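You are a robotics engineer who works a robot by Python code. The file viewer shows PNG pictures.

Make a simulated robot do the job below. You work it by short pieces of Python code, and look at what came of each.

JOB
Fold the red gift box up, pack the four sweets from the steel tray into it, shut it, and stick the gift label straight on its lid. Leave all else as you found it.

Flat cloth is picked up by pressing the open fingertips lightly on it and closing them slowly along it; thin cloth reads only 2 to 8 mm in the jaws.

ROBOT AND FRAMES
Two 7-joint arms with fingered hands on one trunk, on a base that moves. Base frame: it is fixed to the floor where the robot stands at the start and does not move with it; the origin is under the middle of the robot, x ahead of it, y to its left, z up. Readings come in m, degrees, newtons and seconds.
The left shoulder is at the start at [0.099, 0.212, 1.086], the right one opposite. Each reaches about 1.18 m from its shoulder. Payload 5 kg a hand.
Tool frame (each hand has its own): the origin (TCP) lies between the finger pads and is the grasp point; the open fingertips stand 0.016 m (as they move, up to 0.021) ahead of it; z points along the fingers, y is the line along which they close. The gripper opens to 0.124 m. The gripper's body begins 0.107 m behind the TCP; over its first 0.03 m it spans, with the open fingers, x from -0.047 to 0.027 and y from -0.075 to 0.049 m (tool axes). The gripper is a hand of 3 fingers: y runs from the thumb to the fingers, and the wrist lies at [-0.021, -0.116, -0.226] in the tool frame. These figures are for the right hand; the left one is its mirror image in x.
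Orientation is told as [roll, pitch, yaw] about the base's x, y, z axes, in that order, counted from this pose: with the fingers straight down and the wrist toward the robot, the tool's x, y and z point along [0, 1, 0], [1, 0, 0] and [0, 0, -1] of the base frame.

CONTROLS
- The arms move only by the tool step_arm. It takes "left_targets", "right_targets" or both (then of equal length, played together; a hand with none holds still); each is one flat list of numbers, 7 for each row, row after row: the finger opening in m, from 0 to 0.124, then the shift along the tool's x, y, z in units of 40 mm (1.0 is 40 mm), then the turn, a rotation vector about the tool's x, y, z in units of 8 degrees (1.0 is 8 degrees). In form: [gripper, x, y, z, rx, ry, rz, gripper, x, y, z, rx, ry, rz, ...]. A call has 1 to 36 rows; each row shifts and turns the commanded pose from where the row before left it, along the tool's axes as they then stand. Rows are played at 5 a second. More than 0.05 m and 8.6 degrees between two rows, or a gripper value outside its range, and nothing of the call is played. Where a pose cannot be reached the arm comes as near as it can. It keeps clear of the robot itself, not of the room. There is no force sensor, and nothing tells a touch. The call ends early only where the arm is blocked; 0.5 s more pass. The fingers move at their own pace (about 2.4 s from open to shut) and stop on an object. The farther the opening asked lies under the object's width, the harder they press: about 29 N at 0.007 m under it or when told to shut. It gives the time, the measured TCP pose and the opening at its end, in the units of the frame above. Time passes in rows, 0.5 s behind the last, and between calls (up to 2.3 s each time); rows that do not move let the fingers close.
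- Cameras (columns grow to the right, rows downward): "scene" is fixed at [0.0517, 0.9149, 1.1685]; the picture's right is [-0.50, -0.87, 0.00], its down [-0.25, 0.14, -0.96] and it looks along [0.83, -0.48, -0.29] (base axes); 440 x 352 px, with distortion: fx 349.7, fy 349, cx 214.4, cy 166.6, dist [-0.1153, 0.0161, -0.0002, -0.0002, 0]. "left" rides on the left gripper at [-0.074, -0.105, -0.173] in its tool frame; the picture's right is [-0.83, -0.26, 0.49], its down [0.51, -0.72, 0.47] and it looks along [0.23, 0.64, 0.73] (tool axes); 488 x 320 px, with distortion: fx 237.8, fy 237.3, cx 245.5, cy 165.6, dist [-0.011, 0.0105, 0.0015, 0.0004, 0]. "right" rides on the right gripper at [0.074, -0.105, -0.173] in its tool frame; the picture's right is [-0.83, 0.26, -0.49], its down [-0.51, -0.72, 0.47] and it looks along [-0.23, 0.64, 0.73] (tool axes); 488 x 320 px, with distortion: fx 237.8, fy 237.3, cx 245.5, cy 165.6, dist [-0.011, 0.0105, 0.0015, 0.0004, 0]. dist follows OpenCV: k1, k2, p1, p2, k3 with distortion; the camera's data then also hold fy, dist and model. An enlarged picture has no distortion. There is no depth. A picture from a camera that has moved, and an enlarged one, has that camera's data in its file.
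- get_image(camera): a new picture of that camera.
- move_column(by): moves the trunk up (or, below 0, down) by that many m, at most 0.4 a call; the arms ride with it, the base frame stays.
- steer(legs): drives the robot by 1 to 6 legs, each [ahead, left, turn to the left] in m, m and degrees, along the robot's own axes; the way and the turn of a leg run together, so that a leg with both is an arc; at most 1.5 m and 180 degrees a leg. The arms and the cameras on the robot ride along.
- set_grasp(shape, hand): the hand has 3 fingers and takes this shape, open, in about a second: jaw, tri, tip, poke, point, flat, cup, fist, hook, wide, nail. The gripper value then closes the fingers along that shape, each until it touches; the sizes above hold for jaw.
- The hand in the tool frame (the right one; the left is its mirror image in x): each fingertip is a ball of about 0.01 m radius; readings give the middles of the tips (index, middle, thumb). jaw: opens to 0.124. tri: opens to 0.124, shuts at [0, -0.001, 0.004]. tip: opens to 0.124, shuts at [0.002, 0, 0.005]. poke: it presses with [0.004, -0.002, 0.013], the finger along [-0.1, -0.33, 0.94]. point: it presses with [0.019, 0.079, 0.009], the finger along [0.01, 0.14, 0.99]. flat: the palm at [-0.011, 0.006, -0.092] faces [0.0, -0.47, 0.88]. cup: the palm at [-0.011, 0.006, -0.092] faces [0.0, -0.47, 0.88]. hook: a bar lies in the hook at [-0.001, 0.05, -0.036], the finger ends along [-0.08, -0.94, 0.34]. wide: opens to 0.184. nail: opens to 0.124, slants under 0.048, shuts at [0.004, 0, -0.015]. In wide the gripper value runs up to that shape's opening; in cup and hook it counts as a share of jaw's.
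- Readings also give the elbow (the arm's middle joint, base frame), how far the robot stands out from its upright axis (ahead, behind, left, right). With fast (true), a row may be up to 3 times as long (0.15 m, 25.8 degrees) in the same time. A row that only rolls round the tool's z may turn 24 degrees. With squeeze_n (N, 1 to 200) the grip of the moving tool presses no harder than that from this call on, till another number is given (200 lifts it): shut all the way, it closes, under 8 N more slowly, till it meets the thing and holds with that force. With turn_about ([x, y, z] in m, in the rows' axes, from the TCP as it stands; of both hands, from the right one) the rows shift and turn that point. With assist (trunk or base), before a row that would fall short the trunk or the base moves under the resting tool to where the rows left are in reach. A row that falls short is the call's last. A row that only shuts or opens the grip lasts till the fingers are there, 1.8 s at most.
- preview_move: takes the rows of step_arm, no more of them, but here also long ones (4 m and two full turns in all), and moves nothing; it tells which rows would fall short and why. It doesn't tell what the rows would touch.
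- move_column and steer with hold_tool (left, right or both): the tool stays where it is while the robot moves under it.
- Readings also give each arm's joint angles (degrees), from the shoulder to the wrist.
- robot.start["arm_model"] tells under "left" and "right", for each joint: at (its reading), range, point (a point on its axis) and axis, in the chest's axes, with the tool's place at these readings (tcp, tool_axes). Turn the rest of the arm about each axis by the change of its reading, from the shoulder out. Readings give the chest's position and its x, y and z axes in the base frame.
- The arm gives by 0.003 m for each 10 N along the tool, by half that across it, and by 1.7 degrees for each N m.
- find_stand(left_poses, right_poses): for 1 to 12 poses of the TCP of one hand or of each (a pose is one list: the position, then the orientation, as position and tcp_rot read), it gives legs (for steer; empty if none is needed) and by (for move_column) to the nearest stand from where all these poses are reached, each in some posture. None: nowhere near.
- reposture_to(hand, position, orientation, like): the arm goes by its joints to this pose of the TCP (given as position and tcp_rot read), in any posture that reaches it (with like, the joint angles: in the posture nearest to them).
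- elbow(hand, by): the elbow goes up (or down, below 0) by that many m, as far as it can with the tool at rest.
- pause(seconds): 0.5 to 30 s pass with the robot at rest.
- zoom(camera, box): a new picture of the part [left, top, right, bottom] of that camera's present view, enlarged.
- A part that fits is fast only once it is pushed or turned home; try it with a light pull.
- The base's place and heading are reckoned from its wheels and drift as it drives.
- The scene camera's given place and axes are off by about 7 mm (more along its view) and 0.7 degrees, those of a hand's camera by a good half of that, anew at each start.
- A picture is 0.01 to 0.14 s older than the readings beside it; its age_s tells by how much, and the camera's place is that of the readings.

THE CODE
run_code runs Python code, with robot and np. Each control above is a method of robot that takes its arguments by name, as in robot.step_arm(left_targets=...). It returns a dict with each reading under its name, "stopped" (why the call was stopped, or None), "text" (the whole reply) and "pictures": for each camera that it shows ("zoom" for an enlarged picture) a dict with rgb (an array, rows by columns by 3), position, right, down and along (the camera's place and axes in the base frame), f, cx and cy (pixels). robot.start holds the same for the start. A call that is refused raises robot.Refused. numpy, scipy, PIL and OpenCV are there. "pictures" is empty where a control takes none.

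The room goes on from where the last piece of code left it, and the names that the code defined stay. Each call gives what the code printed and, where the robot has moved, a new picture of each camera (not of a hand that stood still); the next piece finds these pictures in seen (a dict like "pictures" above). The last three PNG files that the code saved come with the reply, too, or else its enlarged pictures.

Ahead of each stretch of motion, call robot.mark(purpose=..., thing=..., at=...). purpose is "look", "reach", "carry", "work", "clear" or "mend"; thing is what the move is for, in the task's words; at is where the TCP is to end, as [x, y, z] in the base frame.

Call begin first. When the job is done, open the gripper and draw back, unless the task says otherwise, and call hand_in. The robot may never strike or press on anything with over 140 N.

Request:
begin()

```text
The code runs in /workdir/runs/start0.
time: 0.0
left_position: [0.5497, 0.6566, 1.0127]
left_tcp_rot: [0.0, 0.0, 0.0]
left_width: 0.1236
left_shape: jaw
left_fingertips: [[-0.0084, 0.0707, 0.0039], [0.0157, 0.0713, 0.0057], [-0.0004, -0.0726, 0.0014]]
left_joint angles: [28.2, 69.9, 48.0, 108.9, 77.0, -95.7, 3.6]
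left_elbow: [0.1044, 0.6708, 0.942]
right_position: [0.6946, 0.0056, 1.0967]
right_tcp_rot: [0.0, 0.0, 0.0]
right_width: 0.1238
right_shape: jaw
right_fingertips: [[0.009, 0.0715, 0.0035], [-0.0166, 0.0712, 0.0045], [-0.0005, -0.0721, 0.0025]]
right_joint angles: [123.1, 25.1, -55.1, 113.0, 60.0, -115.2, 69.8]
right_elbow: [0.5447, -0.3849, 1.0813]
trunk travel left (down, up): [-0.275, 0.288]
robot x, y, heading: [-0.0019, -0.0014, -0.1]
stands out: [0.789, 0.297, 0.766, 0.476]
chest position: [0.0827, 0.0005, 1.0982]
chest axes: [[0.8074, 0.0, -0.59], [0.0, 1.0, 0.0], [0.59, 0.0, 0.8074]]
at 0 s; pictures: scene, right, left
```

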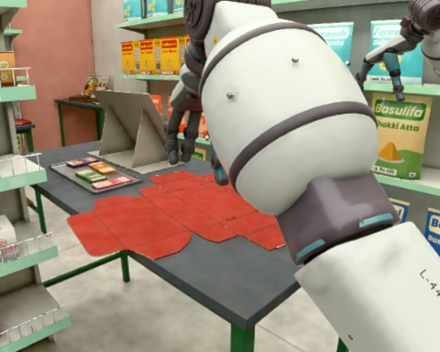

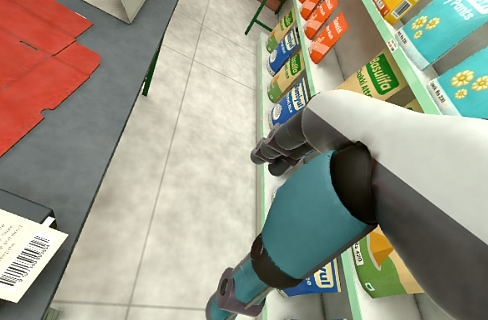

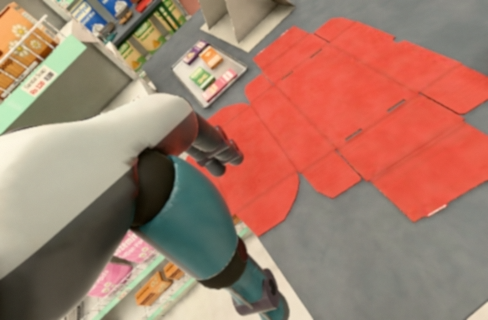

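```python
import numpy as np, cv2, json
from PIL import Image
print(robot.start.keys())
print({k:v for k,v in robot.start.items() if k not in('pictures','text')})
for c,p in robot.start['pictures'].items():
    print(c,{k:v for k,v in p.items() if k!='rgb'})
r=robot.zoom(camera='scene',box=[40,120,300,328])
r=robot.zoom(camera='left',box=[160,0,488,240])
r=robot.zoom(camera='right',box=[0,160,160,320])
```

```text
dict_keys(['stopped', 'text', 'time', 'left_position', 'left_tcp_rot', 'left_width', 'left_shape', 'left_fingertips', 'left_joint angles', 'left_elbow', 'right_position', 'right_tcp_rot', 'right_width', 'right_shape', 'right_fingertips', 'right_joint angles', 'right_elbow', 'trunk travel left (down, up)', 'robot x, y, heading', 'stands out', 'chest position', 'chest axes', 'pictures', 'arm_model'])
{'stopped': None, 'time': 0.0, 'left_position': [0.5497, 0.6566, 1.0127], 'left_tcp_rot': [0.0, 0.0, 0.0], 'left_width': 0.1236, 'left_shape': 'jaw', 'left_fingertips': [[-0.0084, 0.0707, 0.0039], [0.0157, 0.0713, 0.0057], [-0.0004, -0.0726, 0.0014]], 'left_joint angles': [28.2, 69.9, 48.0, 108.9, 77.0, -95.7, 3.6], 'left_elbow': [0.1044, 0.6708, 0.942], 'right_position': [0.6946, 0.0056, 1.0967], 'right_tcp_rot': [0.0, 0.0, 0.0], 'right_width': 0.1238, 'right_shape': 'jaw', 'right_fingertips': [[0.009, 0.0715, 0.0035], [-0.0166, 0.0712, 0.0045], [-0.0005, -0.0721, 0.0025]], 'right_joint angles': [123.1, 25.1, -55.1, 113.0, 60.0, -115.2, 69.8], 'right_elbow': [0.5447, -0.3849, 1.0813], 'trunk travel left (down, up)': [-0.275, 0.288], 'robot x, y, heading': [-0.0019, -0.0014, -0.1], 'stands out': [0.789, 0.297, 0.766, 0.476], 'chest position': [0.0827, 0.0005, 1.0982], 'chest axes': [[0.8074, 0.0, -0.59], [0.0, 1.0, 0.0], [0.59, 0.0, 0.8074]], 'arm_model': {'left': {'at':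 [28.23, 69.9, 48.0, 108.93, 77.04, -95.7, 3.63], 'range': [[-66.0, 170.0], [-23.0, 147.0], [-147.0, 147.0], [2.0, 144.0], [-164.0, 164.0], [-115.0, 115.0], [-172.0, 172.0]], 'point': [[0.02, 0.1279, 0.0], [0.02, 0.2117, 0.0], [0.0433, 0.3465, -0.0435], [0.1071, 0.6702, -0.1114], [0.1429, 0.6961, 0.0275], [0.2007, 0.6772, 0.3215], [0.2534, 0.6772, 0.3056]], 'axis': [[0.0, -1.0, 0.0], [0.8811, 0.0, 0.4729], [-0.1626, -0.9391, 0.3029], [0.952, -0.23, -0.2021], [-0.1927, 0.0631, -0.9792], [-0.0184, -0.998, -0.0606], [-0.9571, 0.0, 0.2898]], 'slides': [False, False, False, False, False, False, False], 'tcp': [0.4273, 0.6558, 0.2078], 'tool_axes': [[0.0, 1.0, 0.0], [0.8074, 0.0, 0.59], [0.59, 0.0, -0.8074]]}, 'right': {'at': [123.14, 25.06, -55.1, 112.98, 60.01, -115.17, 69.78], 'range': [[-66.0, 170.0], [-23.0, 147.0], [-147.0, 147.0], [2.0, 144.0], [-164.0, 164.0], [-115.0, 115.0], [-172.0, 172.0]], 'point': [[0.02, -0.128, 0.0], [0.02, -0.2117, 0.0], [0.1289, -0.2725, 0.0711], [0.3821, -0.3877, 0.2609], [0.3622, -0.2712, 0.3464], [0.2672, -0.0162, 0.4733], [0.3198, -0.0162, 0.4574]], 'axis': [[0.0, -1.0, 0.0], [0.5467, 0.0, -0.8374], [0.7585, -0.4235, 0.4952], [-0.6513, -0.5183, 0.5543], [-0.3163, 0.8493, 0.4226], [0.2719, -0.3456, 0.8981], [0.9571, -0.0001, -0.2898]], 'slides': [False, False, False, False, False, False, False], 'tcp': [0.4937, 0.0051, 0.3595], 'tool_axes': [[0.0001, 1.0, 0.0], [0.8074, 0.0, 0.5899], [0.5899, -0.0001, -0.8074]]}}}
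scene {'position': array([0.0517, 0.9149, 1.1685]), 'right': array([-0.4962, -0.8682,  0.    ]), 'down': array([-0.2502,  0.143 , -0.9576]), 'along': array([ 0.8314, -0.4751, -0.2882]), 'f': 349.7, 'cx': 214.4, 'cy': 166.6, 'fy': 349.0, 'dist': array([-0.1153,  0.0161, -0.0002, -0.0002,  0.    ]), 'model': 'radial', 'age_s': 0.034}
right {'position': array([0.5888, 0.0791, 1.271 ]), 'right': array([ 0.2625, -0.8294,  0.4931]), 'down': array([-0.7208, -0.5083, -0.4712]), 'along': array([ 0.6415, -0.2318, -0.7313]), 'f': 237.8, 'cx': 245.5, 'cy': 165.6, 'fy': 237.3, 'dist': array([-0.011 ,  0.0105,  0.0015,  0.0004,  0.    ]), 'model': 'radial', 'age_s': 0.047}
left {'position': array([0.4459, 0.5826, 1.1862]), 'right': array([-0.2635, -0.8299, -0.4917]), 'down': array([-0.7214,  0.5079, -0.4708]), 'along': array([ 0.6405,  0.2306, -0.7325]), 'f': 237.8, 'cx': 245.5, 'cy': 165.6, 'fy': 237.3, 'dist': array([-0.011 ,  0.0105,  0.0015,  0.0004,  0.    ]), 'model': 'radial', 'age_s': 0.048}
at 0 s; pictures: 002_zoom.png, 003_zoom.png, 004_zoom.png
```

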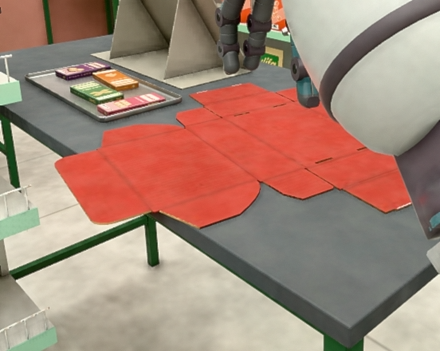

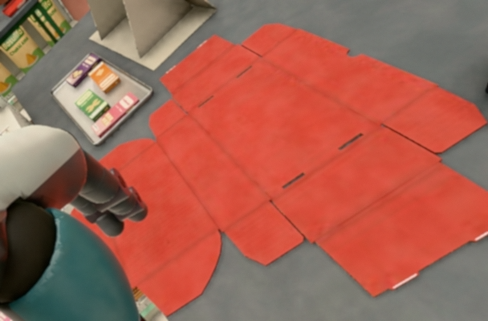

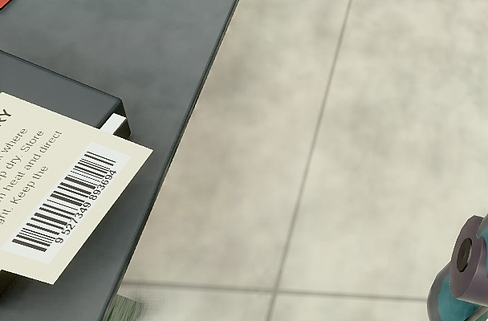

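```python
import os
def show(img,name):
    Image.fromarray(np.clip(img,0,255).astype(np.uint8)).save(name)
r=robot.zoom(camera='left',box=[160,0,488,240])
print(r.keys()); p=r['pictures']['zoom']; print({k:v for k,v in p.items() if k!='rgb'}, p['rgb'].shape)
r=robot.zoom(camera='left',box=[160,20,260,120])
p=r['pictures']['zoom']; print({k:v for k,v in p.items() if k!='rgb'}, p['rgb'].shape)
print(r['text'])
```

```text
dict_keys(['stopped', 'text', '1.33 times; it has an f, cx and cy of its own', 'pictures'])
{'position': array([0.4459, 0.5826, 1.1862]), 'right': array([-0.2635, -0.8299, -0.4917]), 'down': array([-0.7214,  0.5079, -0.4708]), 'along': array([ 0.6405,  0.2306, -0.7325]), 'f': 315.9, 'cx': 150.1, 'cy': 221.8, 'age_s': 0.048} (321, 488, 3)
{'position': array([0.4459, 0.5826, 1.1862]), 'right': array([-0.2635, -0.8299, -0.4917]), 'down': array([-0.7214,  0.5079, -0.4708]), 'along': array([ 0.6405,  0.2306, -0.7325]), 'f': 755.6, 'cx': 357.4, 'cy': 466.3, 'age_s': 0.048} (321, 488, 3)
3.18 times; it has an f, cx and cy of its own
at 0 s; pictures: 005_zoom.png, 006_zoom.png
```

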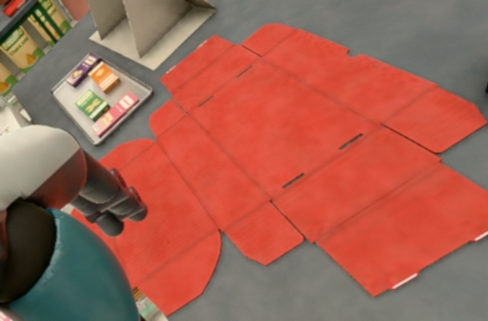

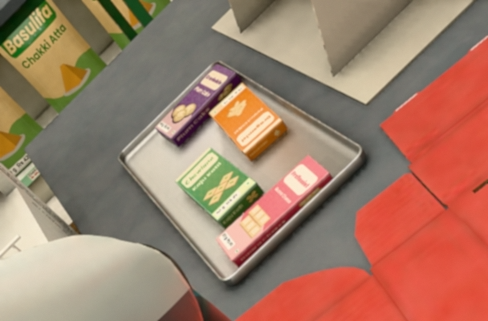

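```python
SZ={'scene':(440,352),'left':(488,320),'right':(488,320)}
BASEK={'scene':(349.7,214.4,166.6),'left':(237.8,245.5,165.6),'right':(237.8,245.5,165.6)}
def hires(cam,k=3,box=None):
    W,H=SZ[cam]; f0,cx0,cy0=BASEK[cam]
    if box is None: box=[0,0,W,H]
    l,t,r_,b=box
    tw,th=W/k,H/k
    nx=max(1,int(np.ceil((r_-l-tw)/(tw*0.88)))+1); ny=max(1,int(np.ceil((b-t-th)/(th*0.88)))+1)
    xs=np.linspace(l,max(l,r_-tw),nx); ys=np.linspace(t,max(t,b-th),ny)
    OW,OH=int((r_-l)*k),int((b-t)*k)
    F=f0*k; CX=(cx0-l)*k; CY=(cy0-t)*k
    acc=np.zeros((OH,OW,3),np.float32); wt=np.zeros((OH,OW),np.float32)
    for y in ys:
        for x in xs:
            x=min(x,W-tw); y=min(y,H-th)
            p=robot.zoom(camera=cam,box=[int(round(x)),int(round(y)),int(round(x+tw)),int(round(y+th))])['pictures']['zoom']
            s=F/p['f']; M=np.array([[s,0,CX-s*p['cx']],[0,s,CY-s*p['cy']]])
            h,w=p['rgb'].shape[:2]
            m=np.outer(np.minimum(np.arange(h)+1,h-np.arange(h)).clip(0,20),np.minimum(np.arange(w)+1,w-np.arange(w)).clip(0,20)).astype(np.float32)
            mm=cv2.warpAffine(m,M,(OW,OH))
            acc+=cv2.warpAffine(p['rgb'].astype(np.float32),M,(OW,OH),flags=cv2.INTER_CUBIC,borderMode=cv2.BORDER_REPLICATE)*mm[...,None]; wt+=mm
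    out=dict(p); out.update(rgb=np.clip(acc/np.maximum(wt,1e-6)[...,None],0,255).astype(np.uint8),f=F,cx=CX,cy=CY)
    return out
def proj(p,X):
    X=np.asarray(X,float); d=X-p['position']
    z=d@p['along']; return np.stack([p['cx']+p['f']*(d@p['right'])/z,p['cy']+p['f']*(d@p['down'])/z],-1)
def ray(p,u,v):
    d=p['along']+p['right']*(u-p['cx'])/p['f']+p['down']*(v-p['cy'])/p['f']; return d/np.linalg.norm(d)
def onz(p,u,v,z):
    d=ray(p,u,v); return p['position']+d*(z-p['position'][2])/d[2]
def tri(*obs):
    A=np.zeros((3,3)); b=np.zeros(3)
    for p,u,v in obs:
        d=ray(p,u,v); M=np.eye(3)-np.outer(d,d); A+=M; b+=M@p['position']
    X=np.linalg.solve(A,b)
    return X,[np.round(proj(p,X)-[u,v],1) for p,u,v in obs]
import time
t=time.time()
S0=hires('scene',3); L0=hires('left',3); R0=hires('right',3)
print(time.time()-t)
show(S0['rgb'],'S0.png'); show(L0['rgb'],'L0.png'); show(R0['rgb'],'R0.png')
```

```text
23.716435432434082
at 0 s; pictures: S0.png, L0.png, R0.png
```

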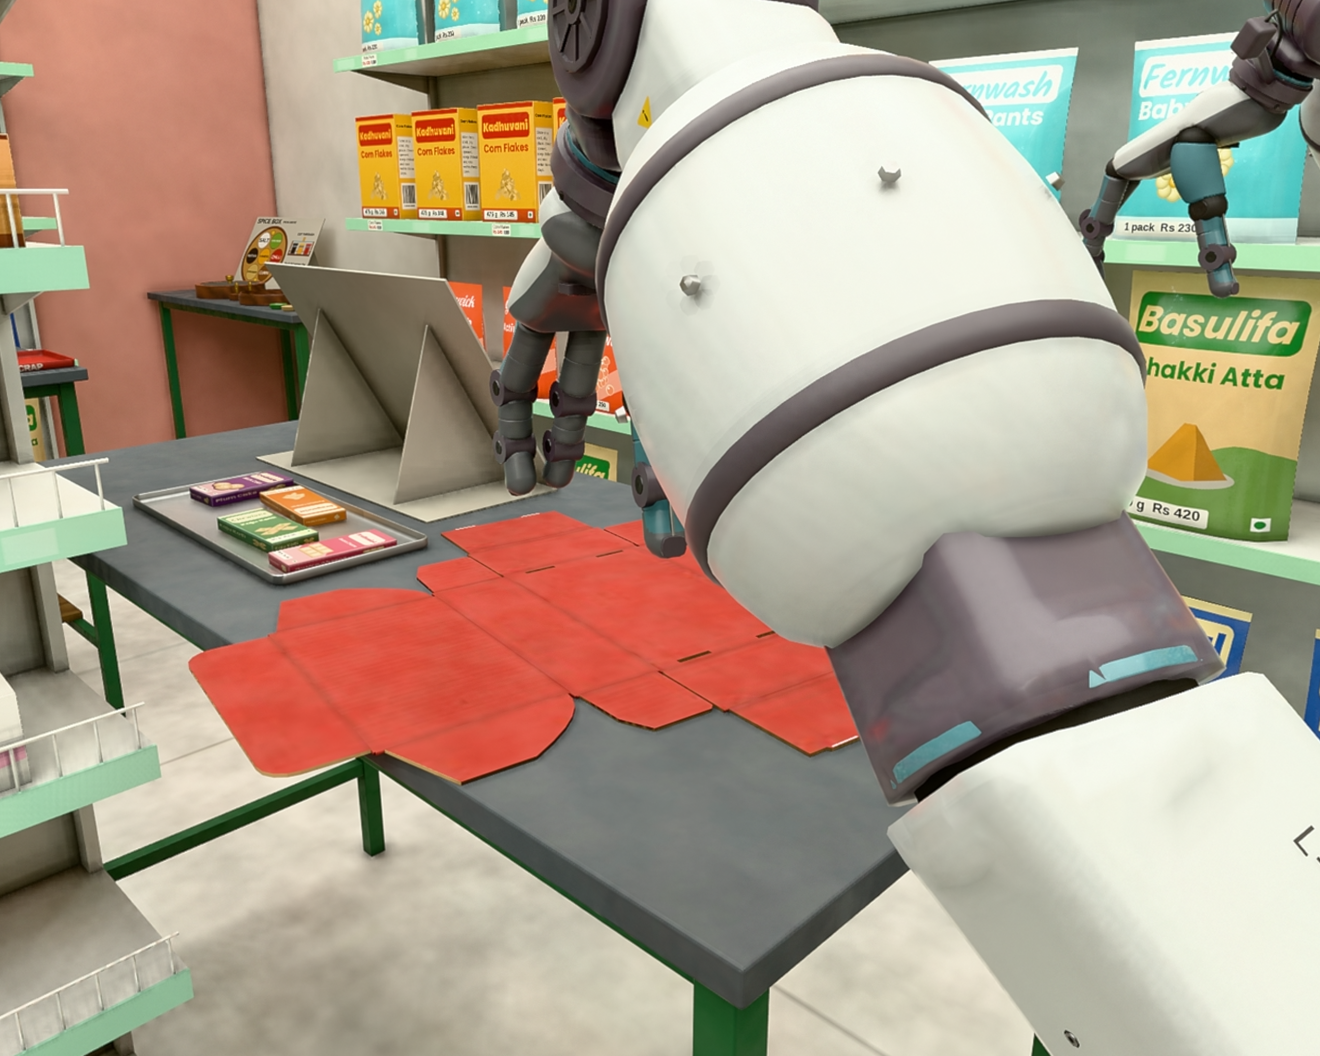

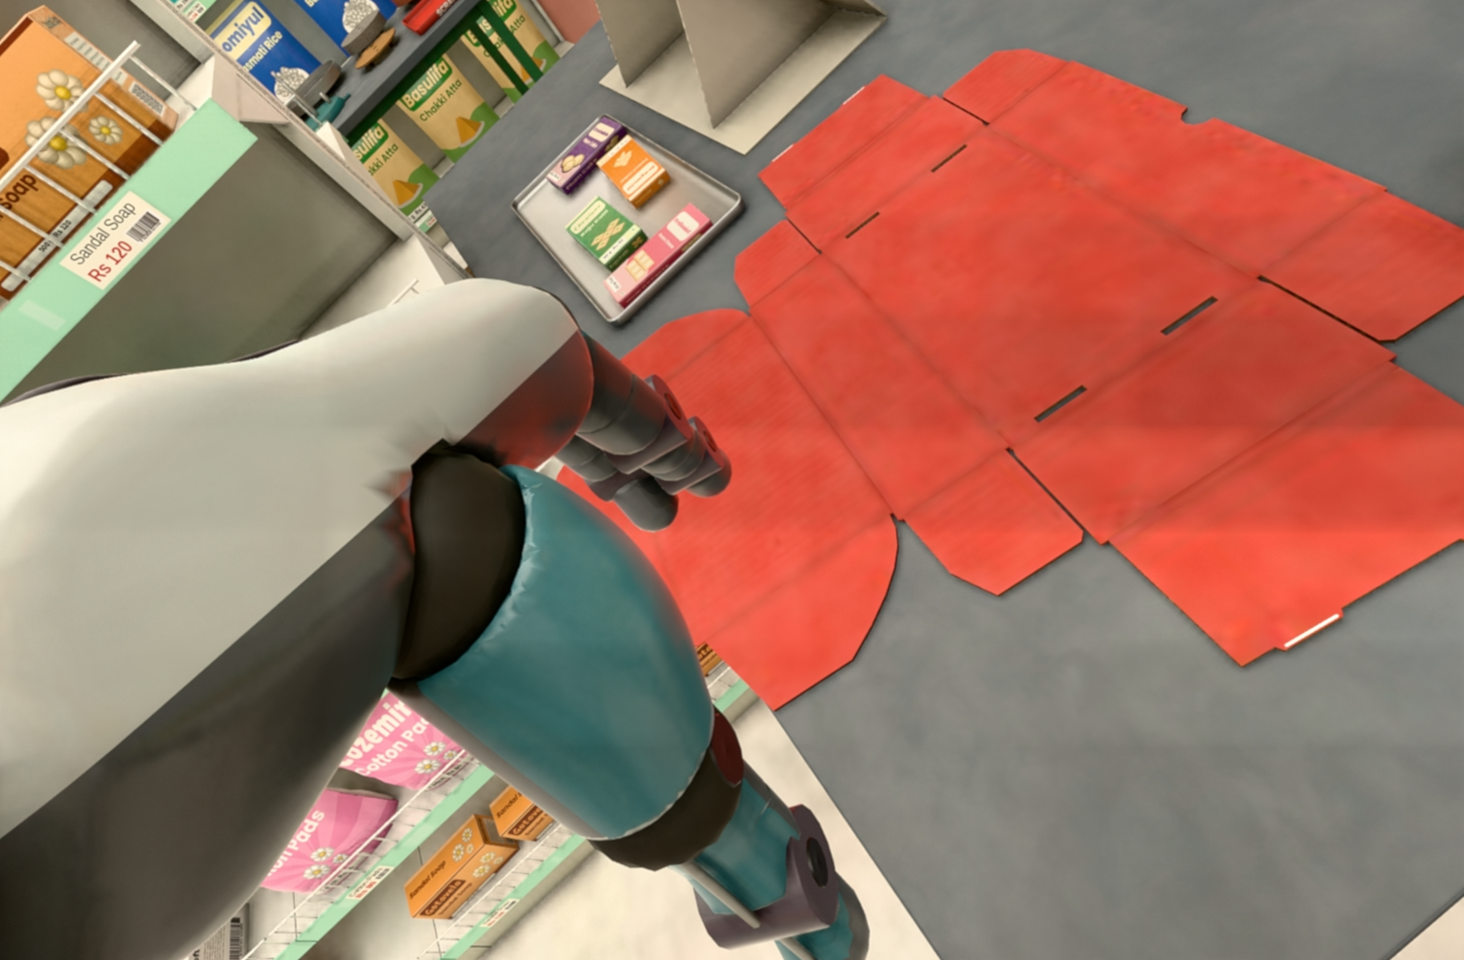

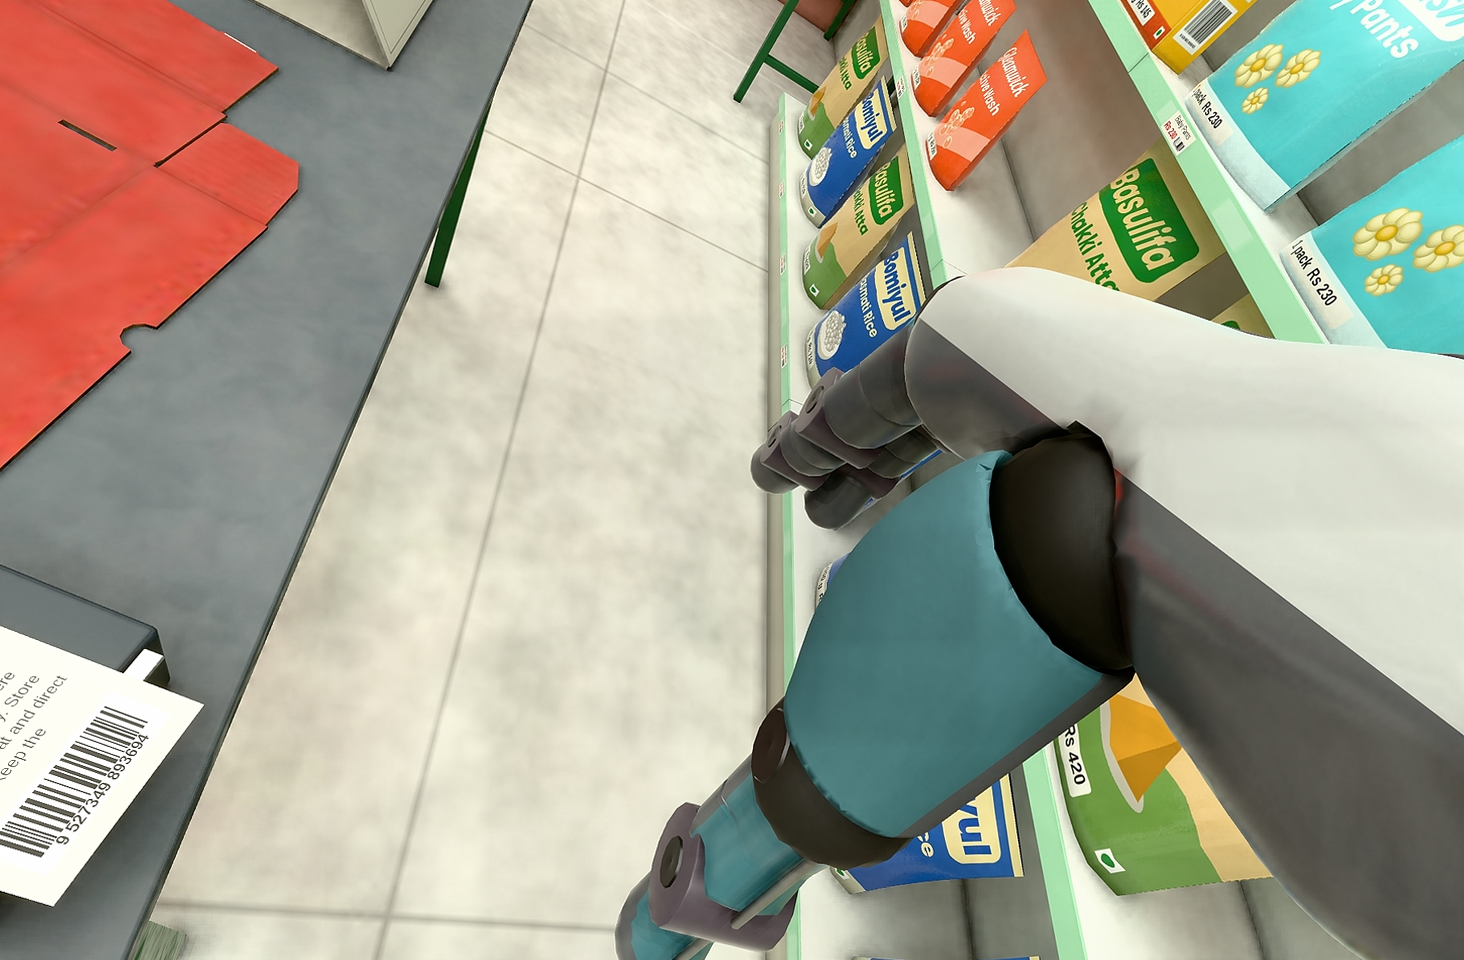

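```python
pairs={
'slotA_left':((S0,679,660),(L0,1037,420)),
'slotA_right':((S0,710,653),(L0,1085,388)),
'ear corner':((S0,654,727),(L0,999,595)),
'inner near corner':((S0,811,753),(L0,1243,665)),
'lid flap corner':((S0,463,781),(L0,776,711)),
'far inner corner':((S0,442,533),(L0,759,175)),
'far inner corner2':((S0,556,511),(L0,883,74),(R0,278,69)),
'far inner corner2LR':((L0,883,74),(R0,278,69)),
'notch':((L0,1187,108),(R0,158,327)),
'notch2':((L0,1215,119),(R0,131,352)),
'slot':((L0,966,146),(R0,116,150)),
'stand':((S0,428,521),(L0,746,153)),
'stand2':((L0,886,17),(R0,389,68)),
}
for k,o in pairs.items():
    X,e=tri(*o); print(k,np.round(X,4),e)
```

```text
slotA_left [0.7083 0.5071 0.8014] [array([-0.7, -0.2]), array([1. , 0.1])]
slotA_right [0.7139 0.4734 0.7974] [array([-0.6, -0.1]), array([0.8, 0.1])]
ear corner [0.62   0.581  0.8035] [array([0.5, 0.2]), array([-0.7, -0.2])]
inner near corner [0.5375 0.5066 0.8033] [array([1.4, 0.2]), array([-2.6, -0.5])]
lid flap corner [0.6178 0.724  0.8062] [array([-1.3, -0.7]), array([1.5, 0.5])]
far inner corner [1.127  0.5624 0.8002] [array([-3.2, -3.4]), array([4.6, 2.3])]
far inner corner2 [1.1135 0.4278 0.8169] [array([ -2.5, -10. ]), array([-2. ,  6.7]), array([ 2.9, 13.4])]
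far inner corner2LR [1.1076 0.4267 0.828 ] [array([-2.6, -2.7]), array([-0.4,  4.5])]
notch [0.8466 0.3217 0.8271] [array([-4.2, -3.2]), array([-1.1,  5.4])]
notch2 [0.8235 0.3195 0.8272] [array([-4. , -2.9]), array([-1.1,  5. ])]
slot [0.9478 0.4267 0.8274] [array([-3.7, -3.5]), array([-0.6,  6.1])]
stand [1.1786 0.5611 0.7999] [array([-3.1, -3.5]), array([4.5, 2.4])]
stand2 [1.1945 0.3846 0.8268] [array([-2.4, -2.6]), array([-0.5,  4. ])]
at 0 s; pictures: none, as the robot has not moved
```

```python
def topdown(p,z,xr=(0.3,1.5),yr=(0.0,1.0),res=0.001,grid=0.1):
    # image: up = +x, right = -y
    xs=np.arange(xr[1],xr[0],-res); ys=np.arange(yr[1],yr[0],-res)
    X,Y=np.meshgrid(xs,ys,indexing='ij')
    P=np.stack([X,Y,np.full_like(X,z)],-1)
    uv=proj(p,P).astype(np.float32); ok=((P-p['position'])@p['along'])>0
    uv[~ok]=-100
    im=cv2.remap(p['rgb'],uv[...,0],uv[...,1],cv2.INTER_CUBIC)
    if grid:
        for gx in np.arange(np.ceil(xr[0]/grid)*grid,xr[1],grid):
            r=int(round((xr[1]-gx)/res)); 
            if 0<=r<im.shape[0]:
                im[r,::4]=(0,255,255); cv2.putText(im,'%.2f'%gx,(2,r-2),0,0.4,(0,255,255),1)
        for gy in np.arange(np.ceil(yr[0]/grid)*grid,yr[1],grid):
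            c=int(round((yr[1]-gy)/res)); 
            if 0<=c<im.shape[1]:
                im[::4,c]=(0,255,255); cv2.putText(im,'%.2f'%gy,(c+2,12),0,0.4,(0,255,255),1)
    return im
for n,p in(('S',S0),('L',L0),('R',R0)):
    show(topdown(p,0.82),'td%s.png'%n)
```

```text
at 0 s; pictures: tdS.png, tdL.png, tdR.png
```

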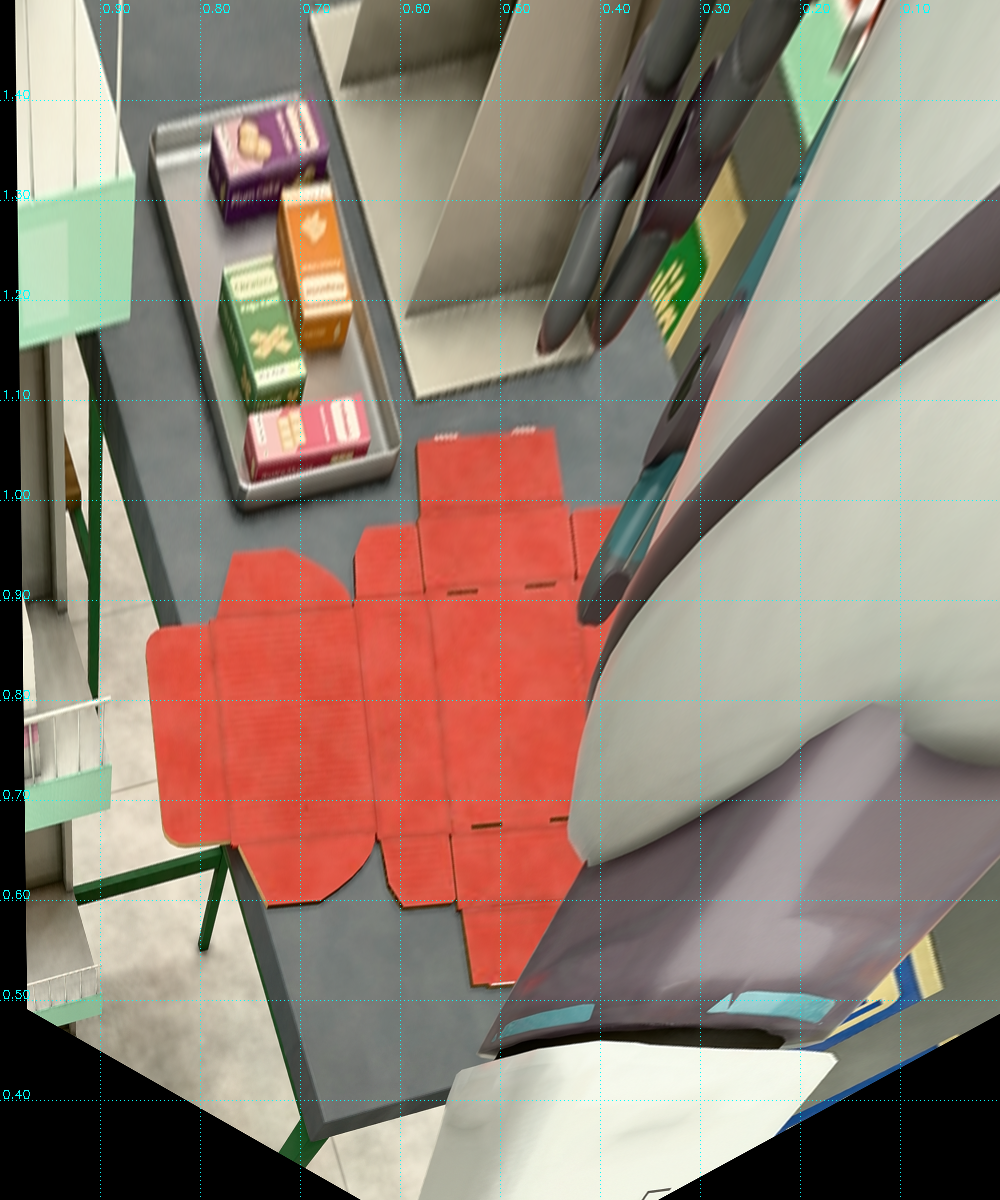

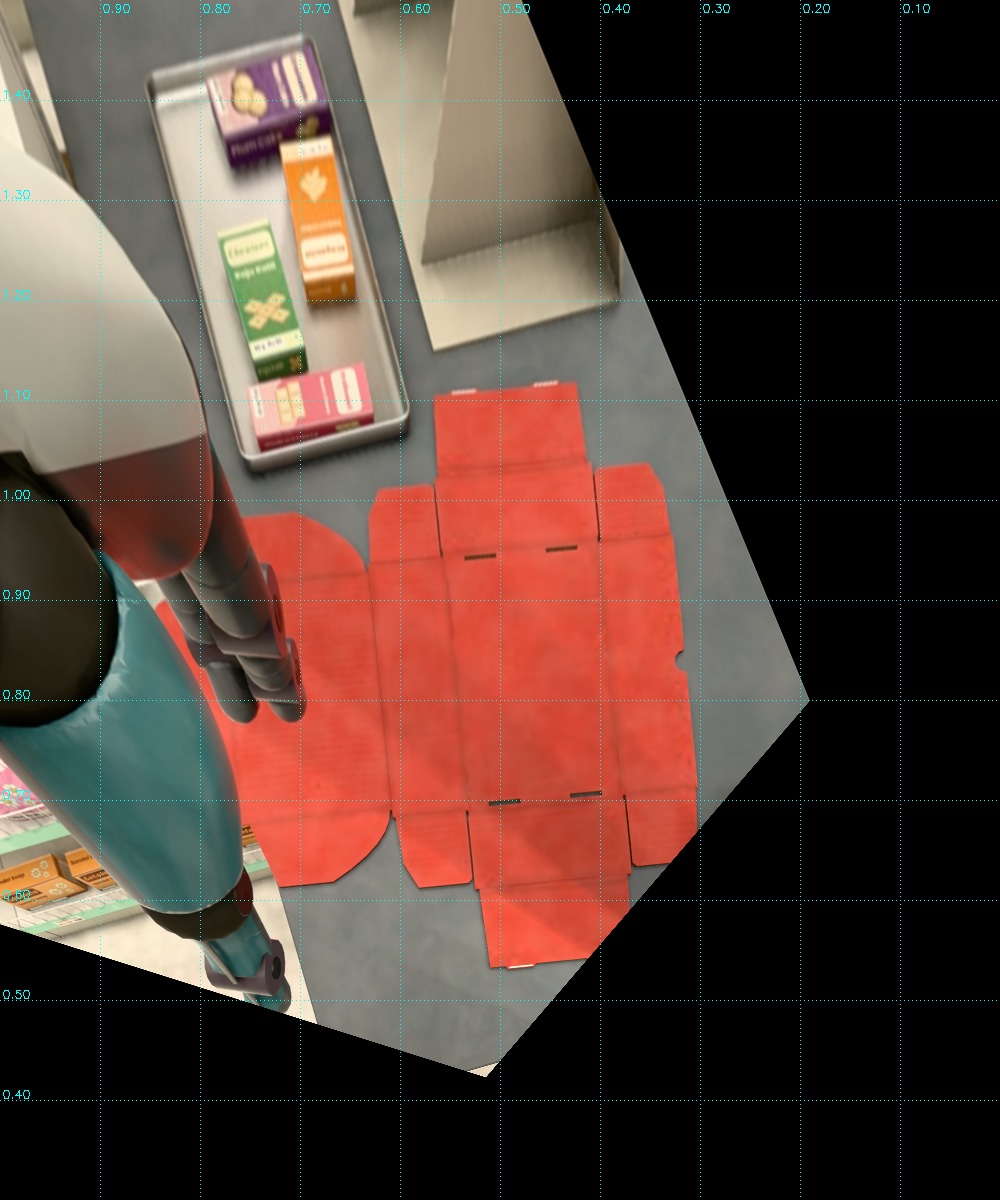

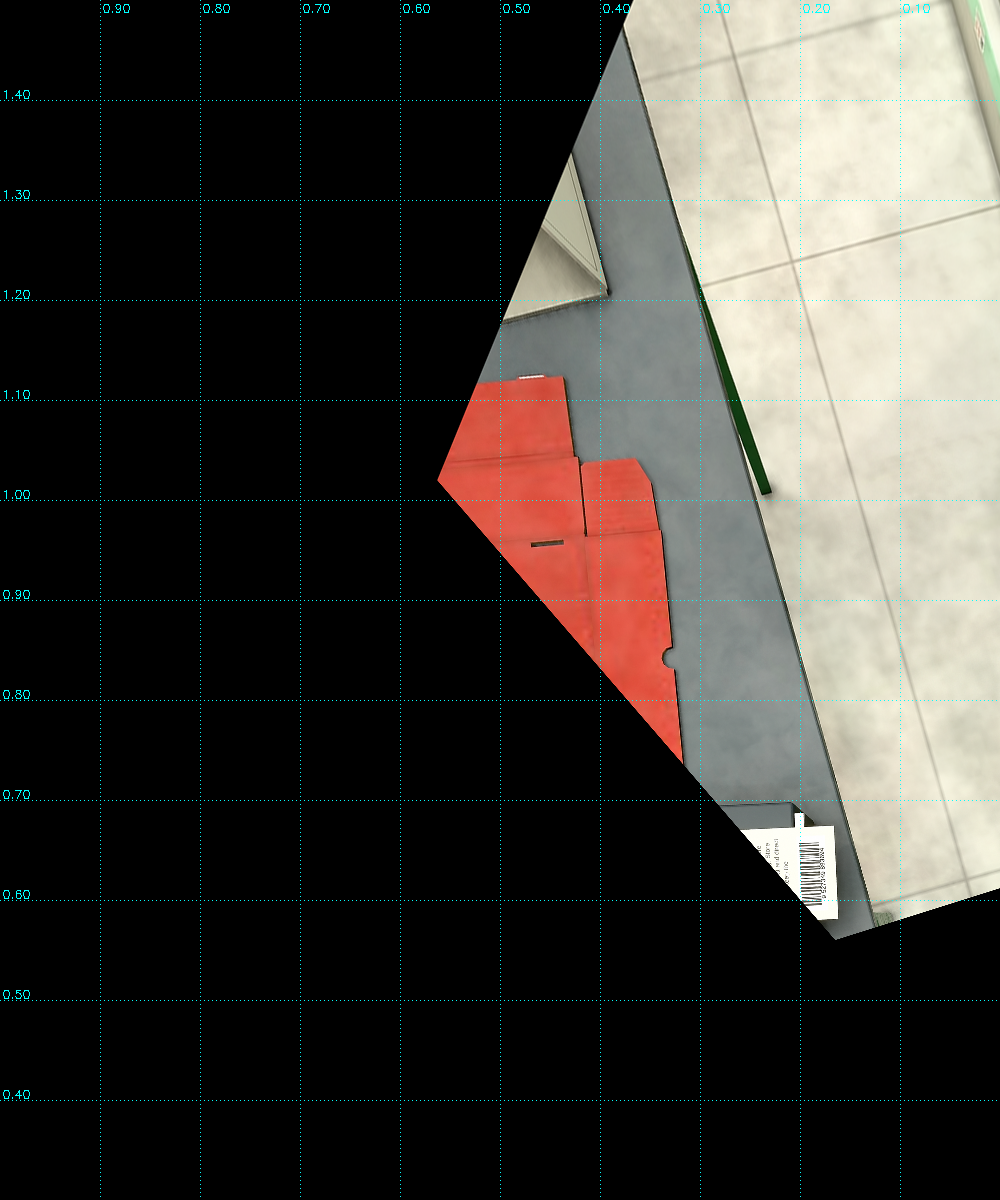

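```python
A=hires('left',6,[290,130,488,240]); show(A['rgb'],'a.png')
B=hires('scene',6,[55,180,295,270]); show(B['rgb'],'b.png')
C=hires('right',6,[0,0,150,170]); show(C['rgb'],'c.png')
for z in (0,0.1,0.15):
    print(z,[np.round(onz(R0,u,v,z),3) for u,v in [(783,100),(786,400),(790,950),(768,130),(768,950)]])
print('leg',onz(R0,432,286,0),onz(S0,373,853,0))
```

```text
0 [array([3.67, 0.07, 0.  ]), array([ 2.109, -0.363,  0.   ]), array([ 0.849, -0.71 ,  0.   ]), array([3.373, 0.06 , 0.   ]), array([ 0.835, -0.666, -0.   ])]
0.1 [array([3.427, 0.071, 0.1  ]), array([ 1.99 , -0.328,  0.1  ]), array([ 0.828, -0.648,  0.1  ]), array([3.154, 0.061, 0.1  ]), array([ 0.815, -0.607,  0.1  ])]
0.15 [array([3.306, 0.071, 0.15 ]), array([ 1.93 , -0.311,  0.15 ]), array([ 0.818, -0.617,  0.15 ]), array([3.045, 0.062, 0.15 ]), array([ 0.806, -0.578,  0.15 ])]
leg [1.76462992 0.51052033 0.        ] [1.72612484 0.52575171 0.        ]
at 0 s; pictures: a.png, b.png, c.png
```

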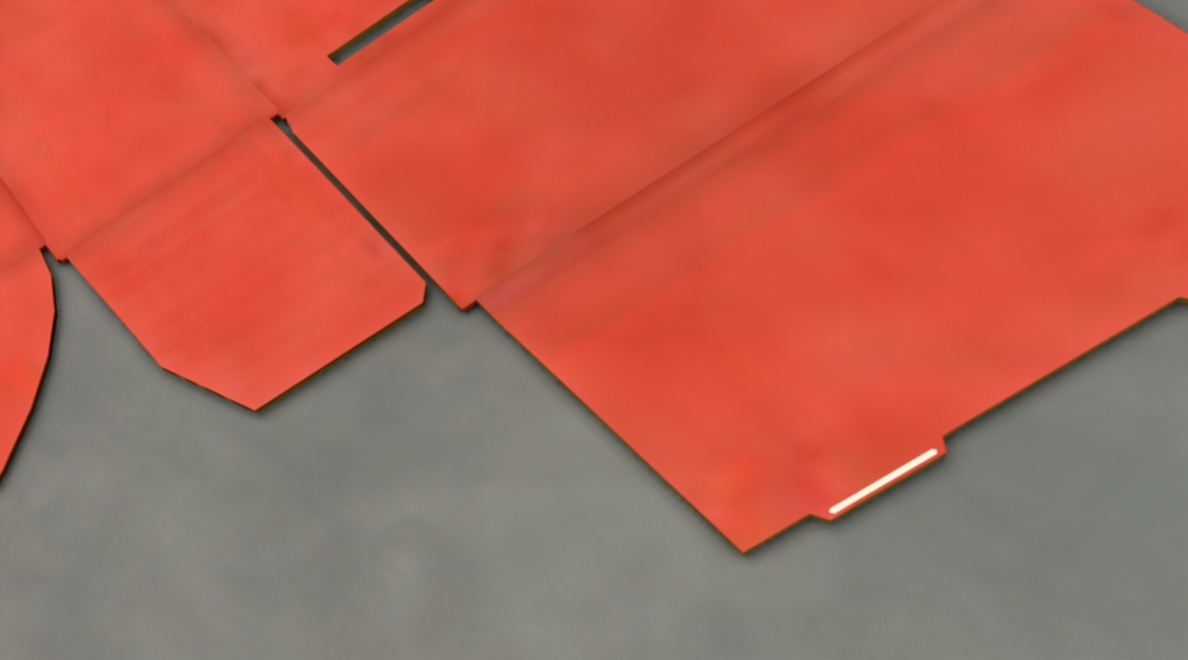

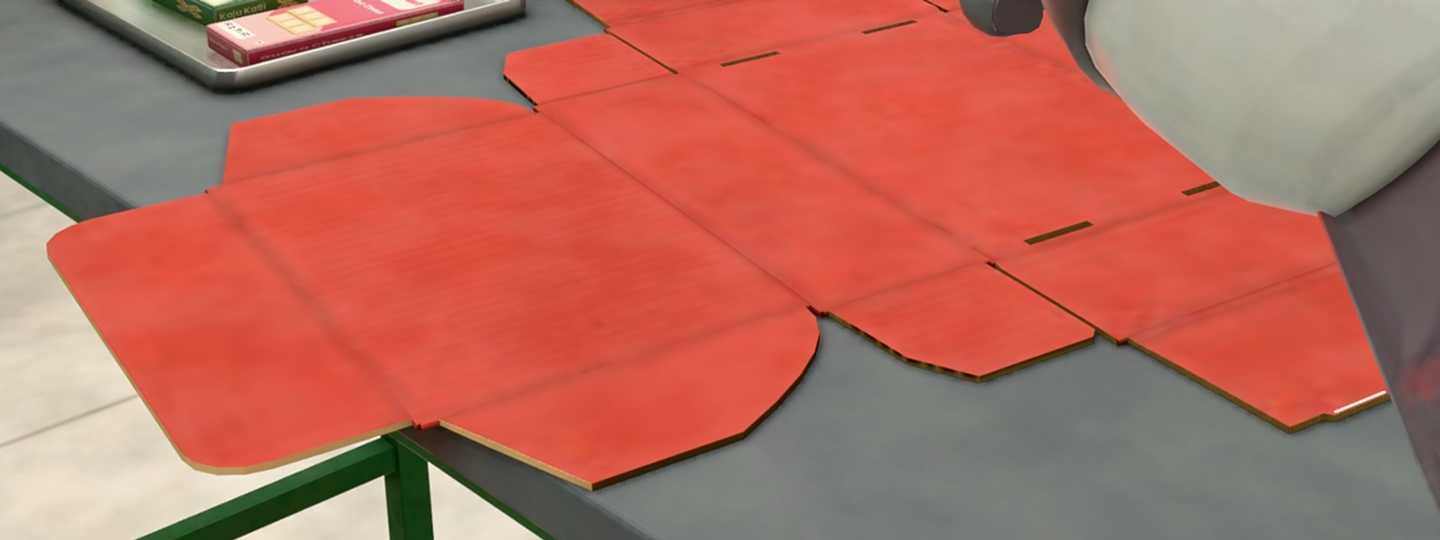

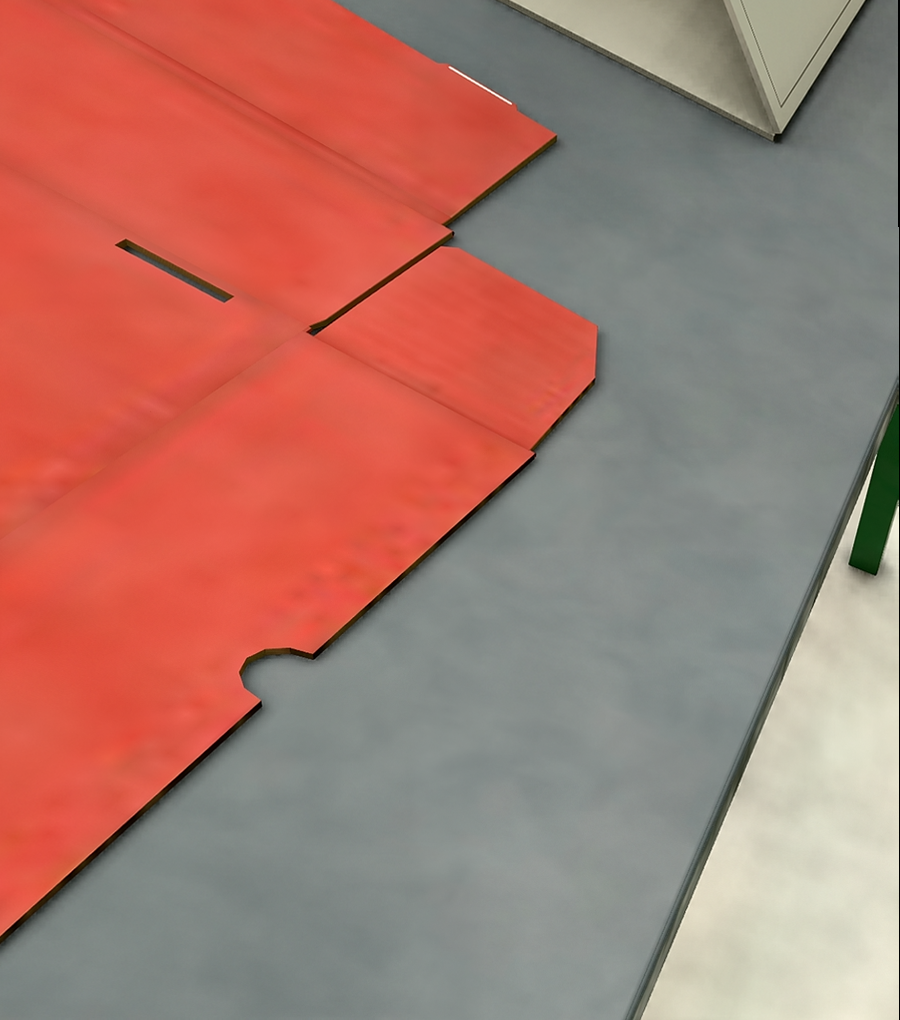

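```python
for k,o in {'rack shelf top':((S0,122,508),(L0,255,135)),'rack shelf topb':((S0,87,250),(L0,255,135)),'rail':((S0,107,461),(L0,136,44)),'railb':((S0,68,190),(L0,136,44)),
 'rail2':((S0,143,704),(L0,417,281)),'rail2b':((S0,107,461),(L0,417,281))}.items():
    X,e=tri(*o); print(k,np.round(X,3),e)
def onplane(p,u,v,P0,n):
    d=ray(p,u,v); return p['position']+d*((np.array(P0)-p['position'])@n)/(d@n)
n=np.array([np.cos(np.radians(15.5)),np.sin(np.radians(15.5)),0])
print('sign top',onplane(S0,443,280,[1.15,0.567,0.8],n))
from scipy.spatial.transform import Rotation as Rot
R00=np.array([[0,1,0],[1,0,0],[0,0,-1.]]).T
def rpy2R(rpy): return Rot.from_euler('xyz',rpy,degrees=True).as_matrix()@R00
def R2rpy(R): return Rot.from_matrix(R@R00.T).as_euler('xyz',degrees=True)
AM=robot.start['arm_model']
def fk(hand,q,chest=None):
    m=AM[hand]; T=np.eye(4); pts=[];axs=[]
    for i in range(7):
        a=np.array(m['axis'][i],float); a/=np.linalg.norm(a); p=np.array(m['point'][i])
        pts.append(T[:3,:3]@p+T[:3,3]); axs.append(T[:3,:3]@a)
        Ri=Rot.from_rotvec(a*np.radians(q[i]-m['at'][i])).as_matrix(); Ti=np.eye(4); Ti[:3,:3]=Ri; Ti[:3,3]=p-Ri@p
        T=T@Ti
    pos=T[:3,:3]@np.array(m['tcp'])+T[:3,3]; R=T[:3,:3]@np.array(m['tool_axes']).T
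    pts=np.array(pts);axs=np.array(axs)
    if chest is not None:
        c,C=chest; return C@pos+c,C@R,pts@C.T+c,axs@C.T
    return pos,R,pts,axs
def chest_of(r): return np.array(r['chest position']),np.array(r['chest axes']).T
for h in('left','right'):
    pos,R,pts,axs=fk(h,robot.start[h+'_joint angles'],chest_of(robot.start)); print(h,np.round(pos,4),np.round(R2rpy(R),2)); print(np.round(pts,3)); print(np.round((pts-pos)@R,3))
b=np.radians(95.5)
print(robot.find_stand(left_poses=[[0.75,0.45,0.83,0,0,95.5]],right_poses=[[0.9,0.33,0.83,0,0,95.5]])['text'])
```

```text
rack shelf top [0.964 0.853 1.018] [array([  17.3, -125.9]), array([ 97.2, 145.1])]
rack shelf topb [1.082 0.87  1.107] [array([3.1, 9.3]), array([-11.3,  -7.9])]
rail [0.896 0.843 1.079] [array([  44.7, -147.9]), array([129.1, 216.2])]
railb [1.09  0.879 1.17 ] [array([-1.4, -7.9]), array([10.4,  8.5])]
rail2 [0.979 0.868 0.862] [array([   1.2, -139.7]), array([ 78.1, 118.9])]
rail2b [1.099 0.882 0.933] [array([-3.2, -6.2]), array([6.3, 3.8])]
sign top [1.16013451 0.53045613 1.06930216]
left [0.5503 0.6567 1.0136] [0.03 0.03 0.02]
[[0.099 0.128 1.086]
 [0.099 0.212 1.086]
 [0.092 0.347 1.038]
 [0.103 0.671 0.945]
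 [0.214 0.697 1.036]
 [0.435 0.678 1.239]
 [0.468 0.678 1.195]]
[[-0.528 -0.452 -0.073]
 [-0.444 -0.452 -0.073]
 [-0.309 -0.458 -0.024]
 [ 0.014 -0.447  0.069]
 [ 0.04  -0.336 -0.022]
 [ 0.021 -0.116 -0.225]
 [ 0.021 -0.083 -0.182]]
right [0.6935 0.0051 1.0967] [-0.02  0.04 -0.06]
[[ 0.099 -0.128  1.086]
 [ 0.099 -0.211  1.086]
 [ 0.229 -0.272  1.079]
 [ 0.545 -0.388  1.083]
 [ 0.579 -0.271  1.164]
 [ 0.578 -0.016  1.322]
 [ 0.611 -0.016  1.278]]
[[-0.133 -0.594  0.011]
 [-0.217 -0.594  0.011]
 [-0.278 -0.464  0.018]
 [-0.393 -0.148  0.014]
 [-0.276 -0.114 -0.067]
 [-0.021 -0.116 -0.225]
 [-0.021 -0.083 -0.182]]
legs: [[0.15, 0.15, 0.0]]
by: 0.0
at 0 s; pictures: scene
```

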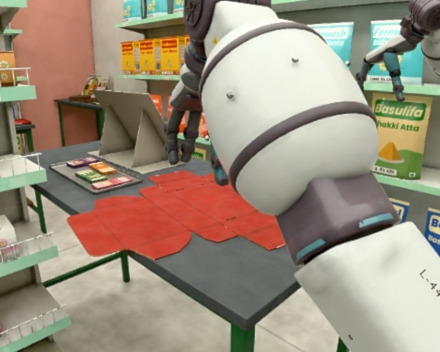

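```python
from scipy.spatial.transform import Slerp
from scipy.interpolate import PchipInterpolator
np.set_printoptions(precision=4,suppress=True,linewidth=160)
ST={'r':robot.start}
CMD={h:[np.array(robot.start[h+'_position']),rpy2R(robot.start[h+'_tcp_rot']),0.124] for h in('left','right')}
def meas(h,r=None):
    r=r or ST['r']; return np.array(r[h+'_position']),rpy2R(r[h+'_tcp_rot'])
def sync(h):
    p,R=meas(h); CMD[h][0]=p; CMD[h][1]=R
def rows_from(h,poses):
    p,R,g=CMD[h]; out=[]
    for (p2,R2,g2) in poses:
        d=R.T@(p2-p); rv=np.degrees(Rot.from_matrix(R.T@R2).as_rotvec())
        out+= [float(np.clip(g2,0,0.184))]+list(map(float,d/0.04))+list(map(float,rv/8)); p,R=p2,R2
    return out
def flow(h,wps,v=0.035,w=7.0,n=None,ease=True,start=None):
    """smooth path through waypoints (pos,R,grip); v m/row, w deg/row at most"""
    s0=start or CMD[h]
    P=[np.array(s0[0],float)];Rs=[s0[1]];G=[s0[2]]
    for wp in wps:
        P.append(np.array(wp[0],float) if wp[0] is not None else P[-1]); Rs.append(wp[1] if len(wp)>1 and wp[1] is not None else Rs[-1]); G.append(wp[2] if len(wp)>2 and wp[2] is not None else G[-1])
    t=[0]
    for i in range(1,len(P)):
        vv=wps[i-1][3] if len(wps[i-1])>3 else v
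        t.append(t[-1]+max(np.linalg.norm(P[i]-P[i-1])/vv,np.degrees(Rot.from_matrix(Rs[i-1].T@Rs[i]).magnitude())/w,abs(G[i]-G[i-1])/0.011,0.05))
    t=np.array(t); fp=PchipInterpolator(t,np.array(P)); fr=Slerp(t,Rot.from_matrix(np.array(Rs)))
    N=n or int(np.ceil(t[-1]+(1 if ease else 0)))
    while True:
        if ease and N>=4:
            sp=np.ones(N); sp[0]=sp[-1]=0.5
        else: sp=np.ones(N)
        ts=np.clip(np.cumsum(sp)/sp.sum()*t[-1],0,t[-1])
        poses=[(fp(x),fr(x).as_matrix(),float(np.interp(x,t,G))) for x in ts]
        pp=[s0]+poses
        ok=all(np.linalg.norm(a[0]-b[0])<0.049 and np.degrees(Rot.from_matrix(a[1].T@b[1]).magnitude())<8.4 for a,b in zip(pp[:-1],pp[1:]))
        if ok: return poses
        N+=1
def pad(poses,n,h): 
    poses=list(poses); last=poses[-1] if poses else tuple(CMD[h]); return poses+[last]*(n-len(poses))
def report(r):
    print('t=%.1f'%r['time'],'stopped:',r['stopped'])
    for h in('left','right'):
        p,R=meas(h,r); e=p-CMD[h][0]
        print(' ',h,p,'rot',r[h+'_tcp_rot'],'w',r[h+'_width'],'err mm',np.round(e*1000,1),'deg %.1f'%np.degrees(Rot.from_matrix(R.T@CMD[h][1]).magnitude()),'elbow',r[h+'_elbow'],'q',r[h+'_joint angles'])
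def play(left=None,right=None,preview=False,quiet=False,**kw):
    n=max(len(left or []),len(right or []))
    seq={h:pad(p,n,h) for h,p in(('left',left),('right',right)) if p}
    if preview:
        k=max(1,int(np.ceil(n/36))); a={h+'_targets':rows_from(h,(s[k-1::k] if n%k==0 else s[k-1::k]+[s[-1]])) for h,s in seq.items()}
        r=robot.preview_move(**a); print(n,'rows;',r['text']); return r
    for i in range(0,n,36):
        a={h+'_targets':rows_from(h,s[i:i+36]) for h,s in seq.items()}
        r=robot.step_arm(**a,**kw); ST['r']=r
        for h,s in seq.items(): CMD[h]=list(s[i:i+36][-1])
        if r['stopped']: print('STOPPED',r['text']); break
    if not quiet: report(r)
    return r
def plane_of(p,a,b):
    n=np.cross(ray(p,*a),ray(p,*b)); n/=np.linalg.norm(n); return n,n@p['position']
n1,d1=plane_of(S0,(1110,243),(1315,245)); n2,d2=plane_of(R0,(1118,0),(1328,340))
for x in(0.8,1.2): 
    X=np.linalg.solve(np.array([n1,n2,[1,0,0]]),[d1,d2,x]); print(X,(X[:2]-[0.57,0.125])@[0.267,-0.964])
Lp=flow('left',[([0.55,0.22,1.06],rpy2R([0,0,-10]))]); Rp=flow('right',[([0.56,-0.16,1.08],rpy2R([0,0,0]))],n=len(Lp))
play(Lp,Rp,preview=True)
```

```text
[ 0.8    -0.804   1.0854] 0.9569540845658299
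[ 1.2    -0.7492  1.0723] 1.0109245192878753
14 rows; every row is in reach
left fingertips at the last pose, as now bent (base frame): [[0.619, 0.198, 1.057], [0.623, 0.223, 1.056], [0.48, 0.232, 1.059]]
right fingertips at the last pose, as now bent (base frame): [[0.629, -0.151, 1.076], [0.63, -0.176, 1.075], [0.486, -0.16, 1.078]]
at 0 s; pictures: scene
```

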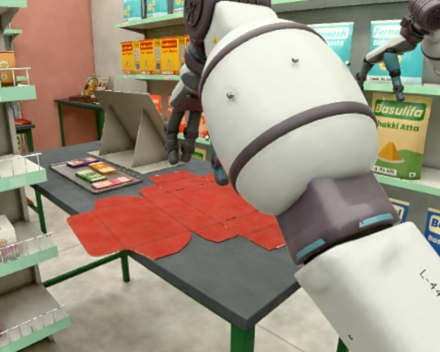

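```python
robot.mark(purpose='reach',thing='red gift box',at=[0.55,0.22,1.06])
r=play(Lp,Rp)
print(r['text'])
```

```text
t=3.5 stopped: None
  left [0.5498 0.2199 1.0593] rot [-0.1, 0.4, -10.1] w 0.1238 err mm [-0.2 -0.1 -0.7] deg 0.4 elbow [0.19, 0.6255, 1.3137] q [20.7, 117.8, 39.5, 137.9, 92.7, -61.7, 58.9]
  right [ 0.5575 -0.1582  1.079 ] rot [0.0, 0.0, 0.0] w 0.1234 err mm [-2.5  1.8 -1. ] deg 0.0 elbow [0.3815, -0.5963, 1.1564] q [137.4, 56.8, -66.1, 136.6, 81.8, -101.2, 76.0]
time: 3.5
left_position: [0.5498, 0.2199, 1.0593]
left_tcp_rot: [-0.1, 0.4, -10.1]
left_width: 0.1238
left_shape: jaw
left_fingertips: [[-0.0084, 0.0707, 0.0039], [0.0162, 0.0713, 0.0048], [-0.0004, -0.0726, 0.0014]]
left_joint angles: [20.7, 117.8, 39.5, 137.9, 92.7, -61.7, 58.9]
left_elbow: [0.19, 0.6255, 1.3137]
right_position: [0.5575, -0.1582, 1.079]
right_tcp_rot: [0.0, 0.0, 0.0]
right_width: 0.1234
right_shape: jaw
right_fingertips: [[0.009, 0.0715, 0.0035], [-0.0166, 0.0712, 0.0045], [-0.0005, -0.0721, 0.0025]]
right_joint angles: [137.4, 56.8, -66.1, 136.6, 81.8, -101.2, 76.0]
right_elbow: [0.3815, -0.5963, 1.1564]
left joints allow a turn about the tool's z of: [220.0, -120.0]
right joints allow a turn about the tool's z of: [80.0, -230.0]
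trunk travel left (down, up): [-0.275, 0.288]
robot x, y, heading: [-0.0019, -0.0013, -0.1]
stands out: [0.654, 0.297, 0.715, 0.679]
chest position: [0.0839, 0.0014, 1.0983]
chest axes: [[0.8072, -0.0002, -0.5903], [-0.0001, 1.0, -0.0005], [0.5903, 0.0005, 0.8072]]
at 3 s; pictures: scene, right, left
```

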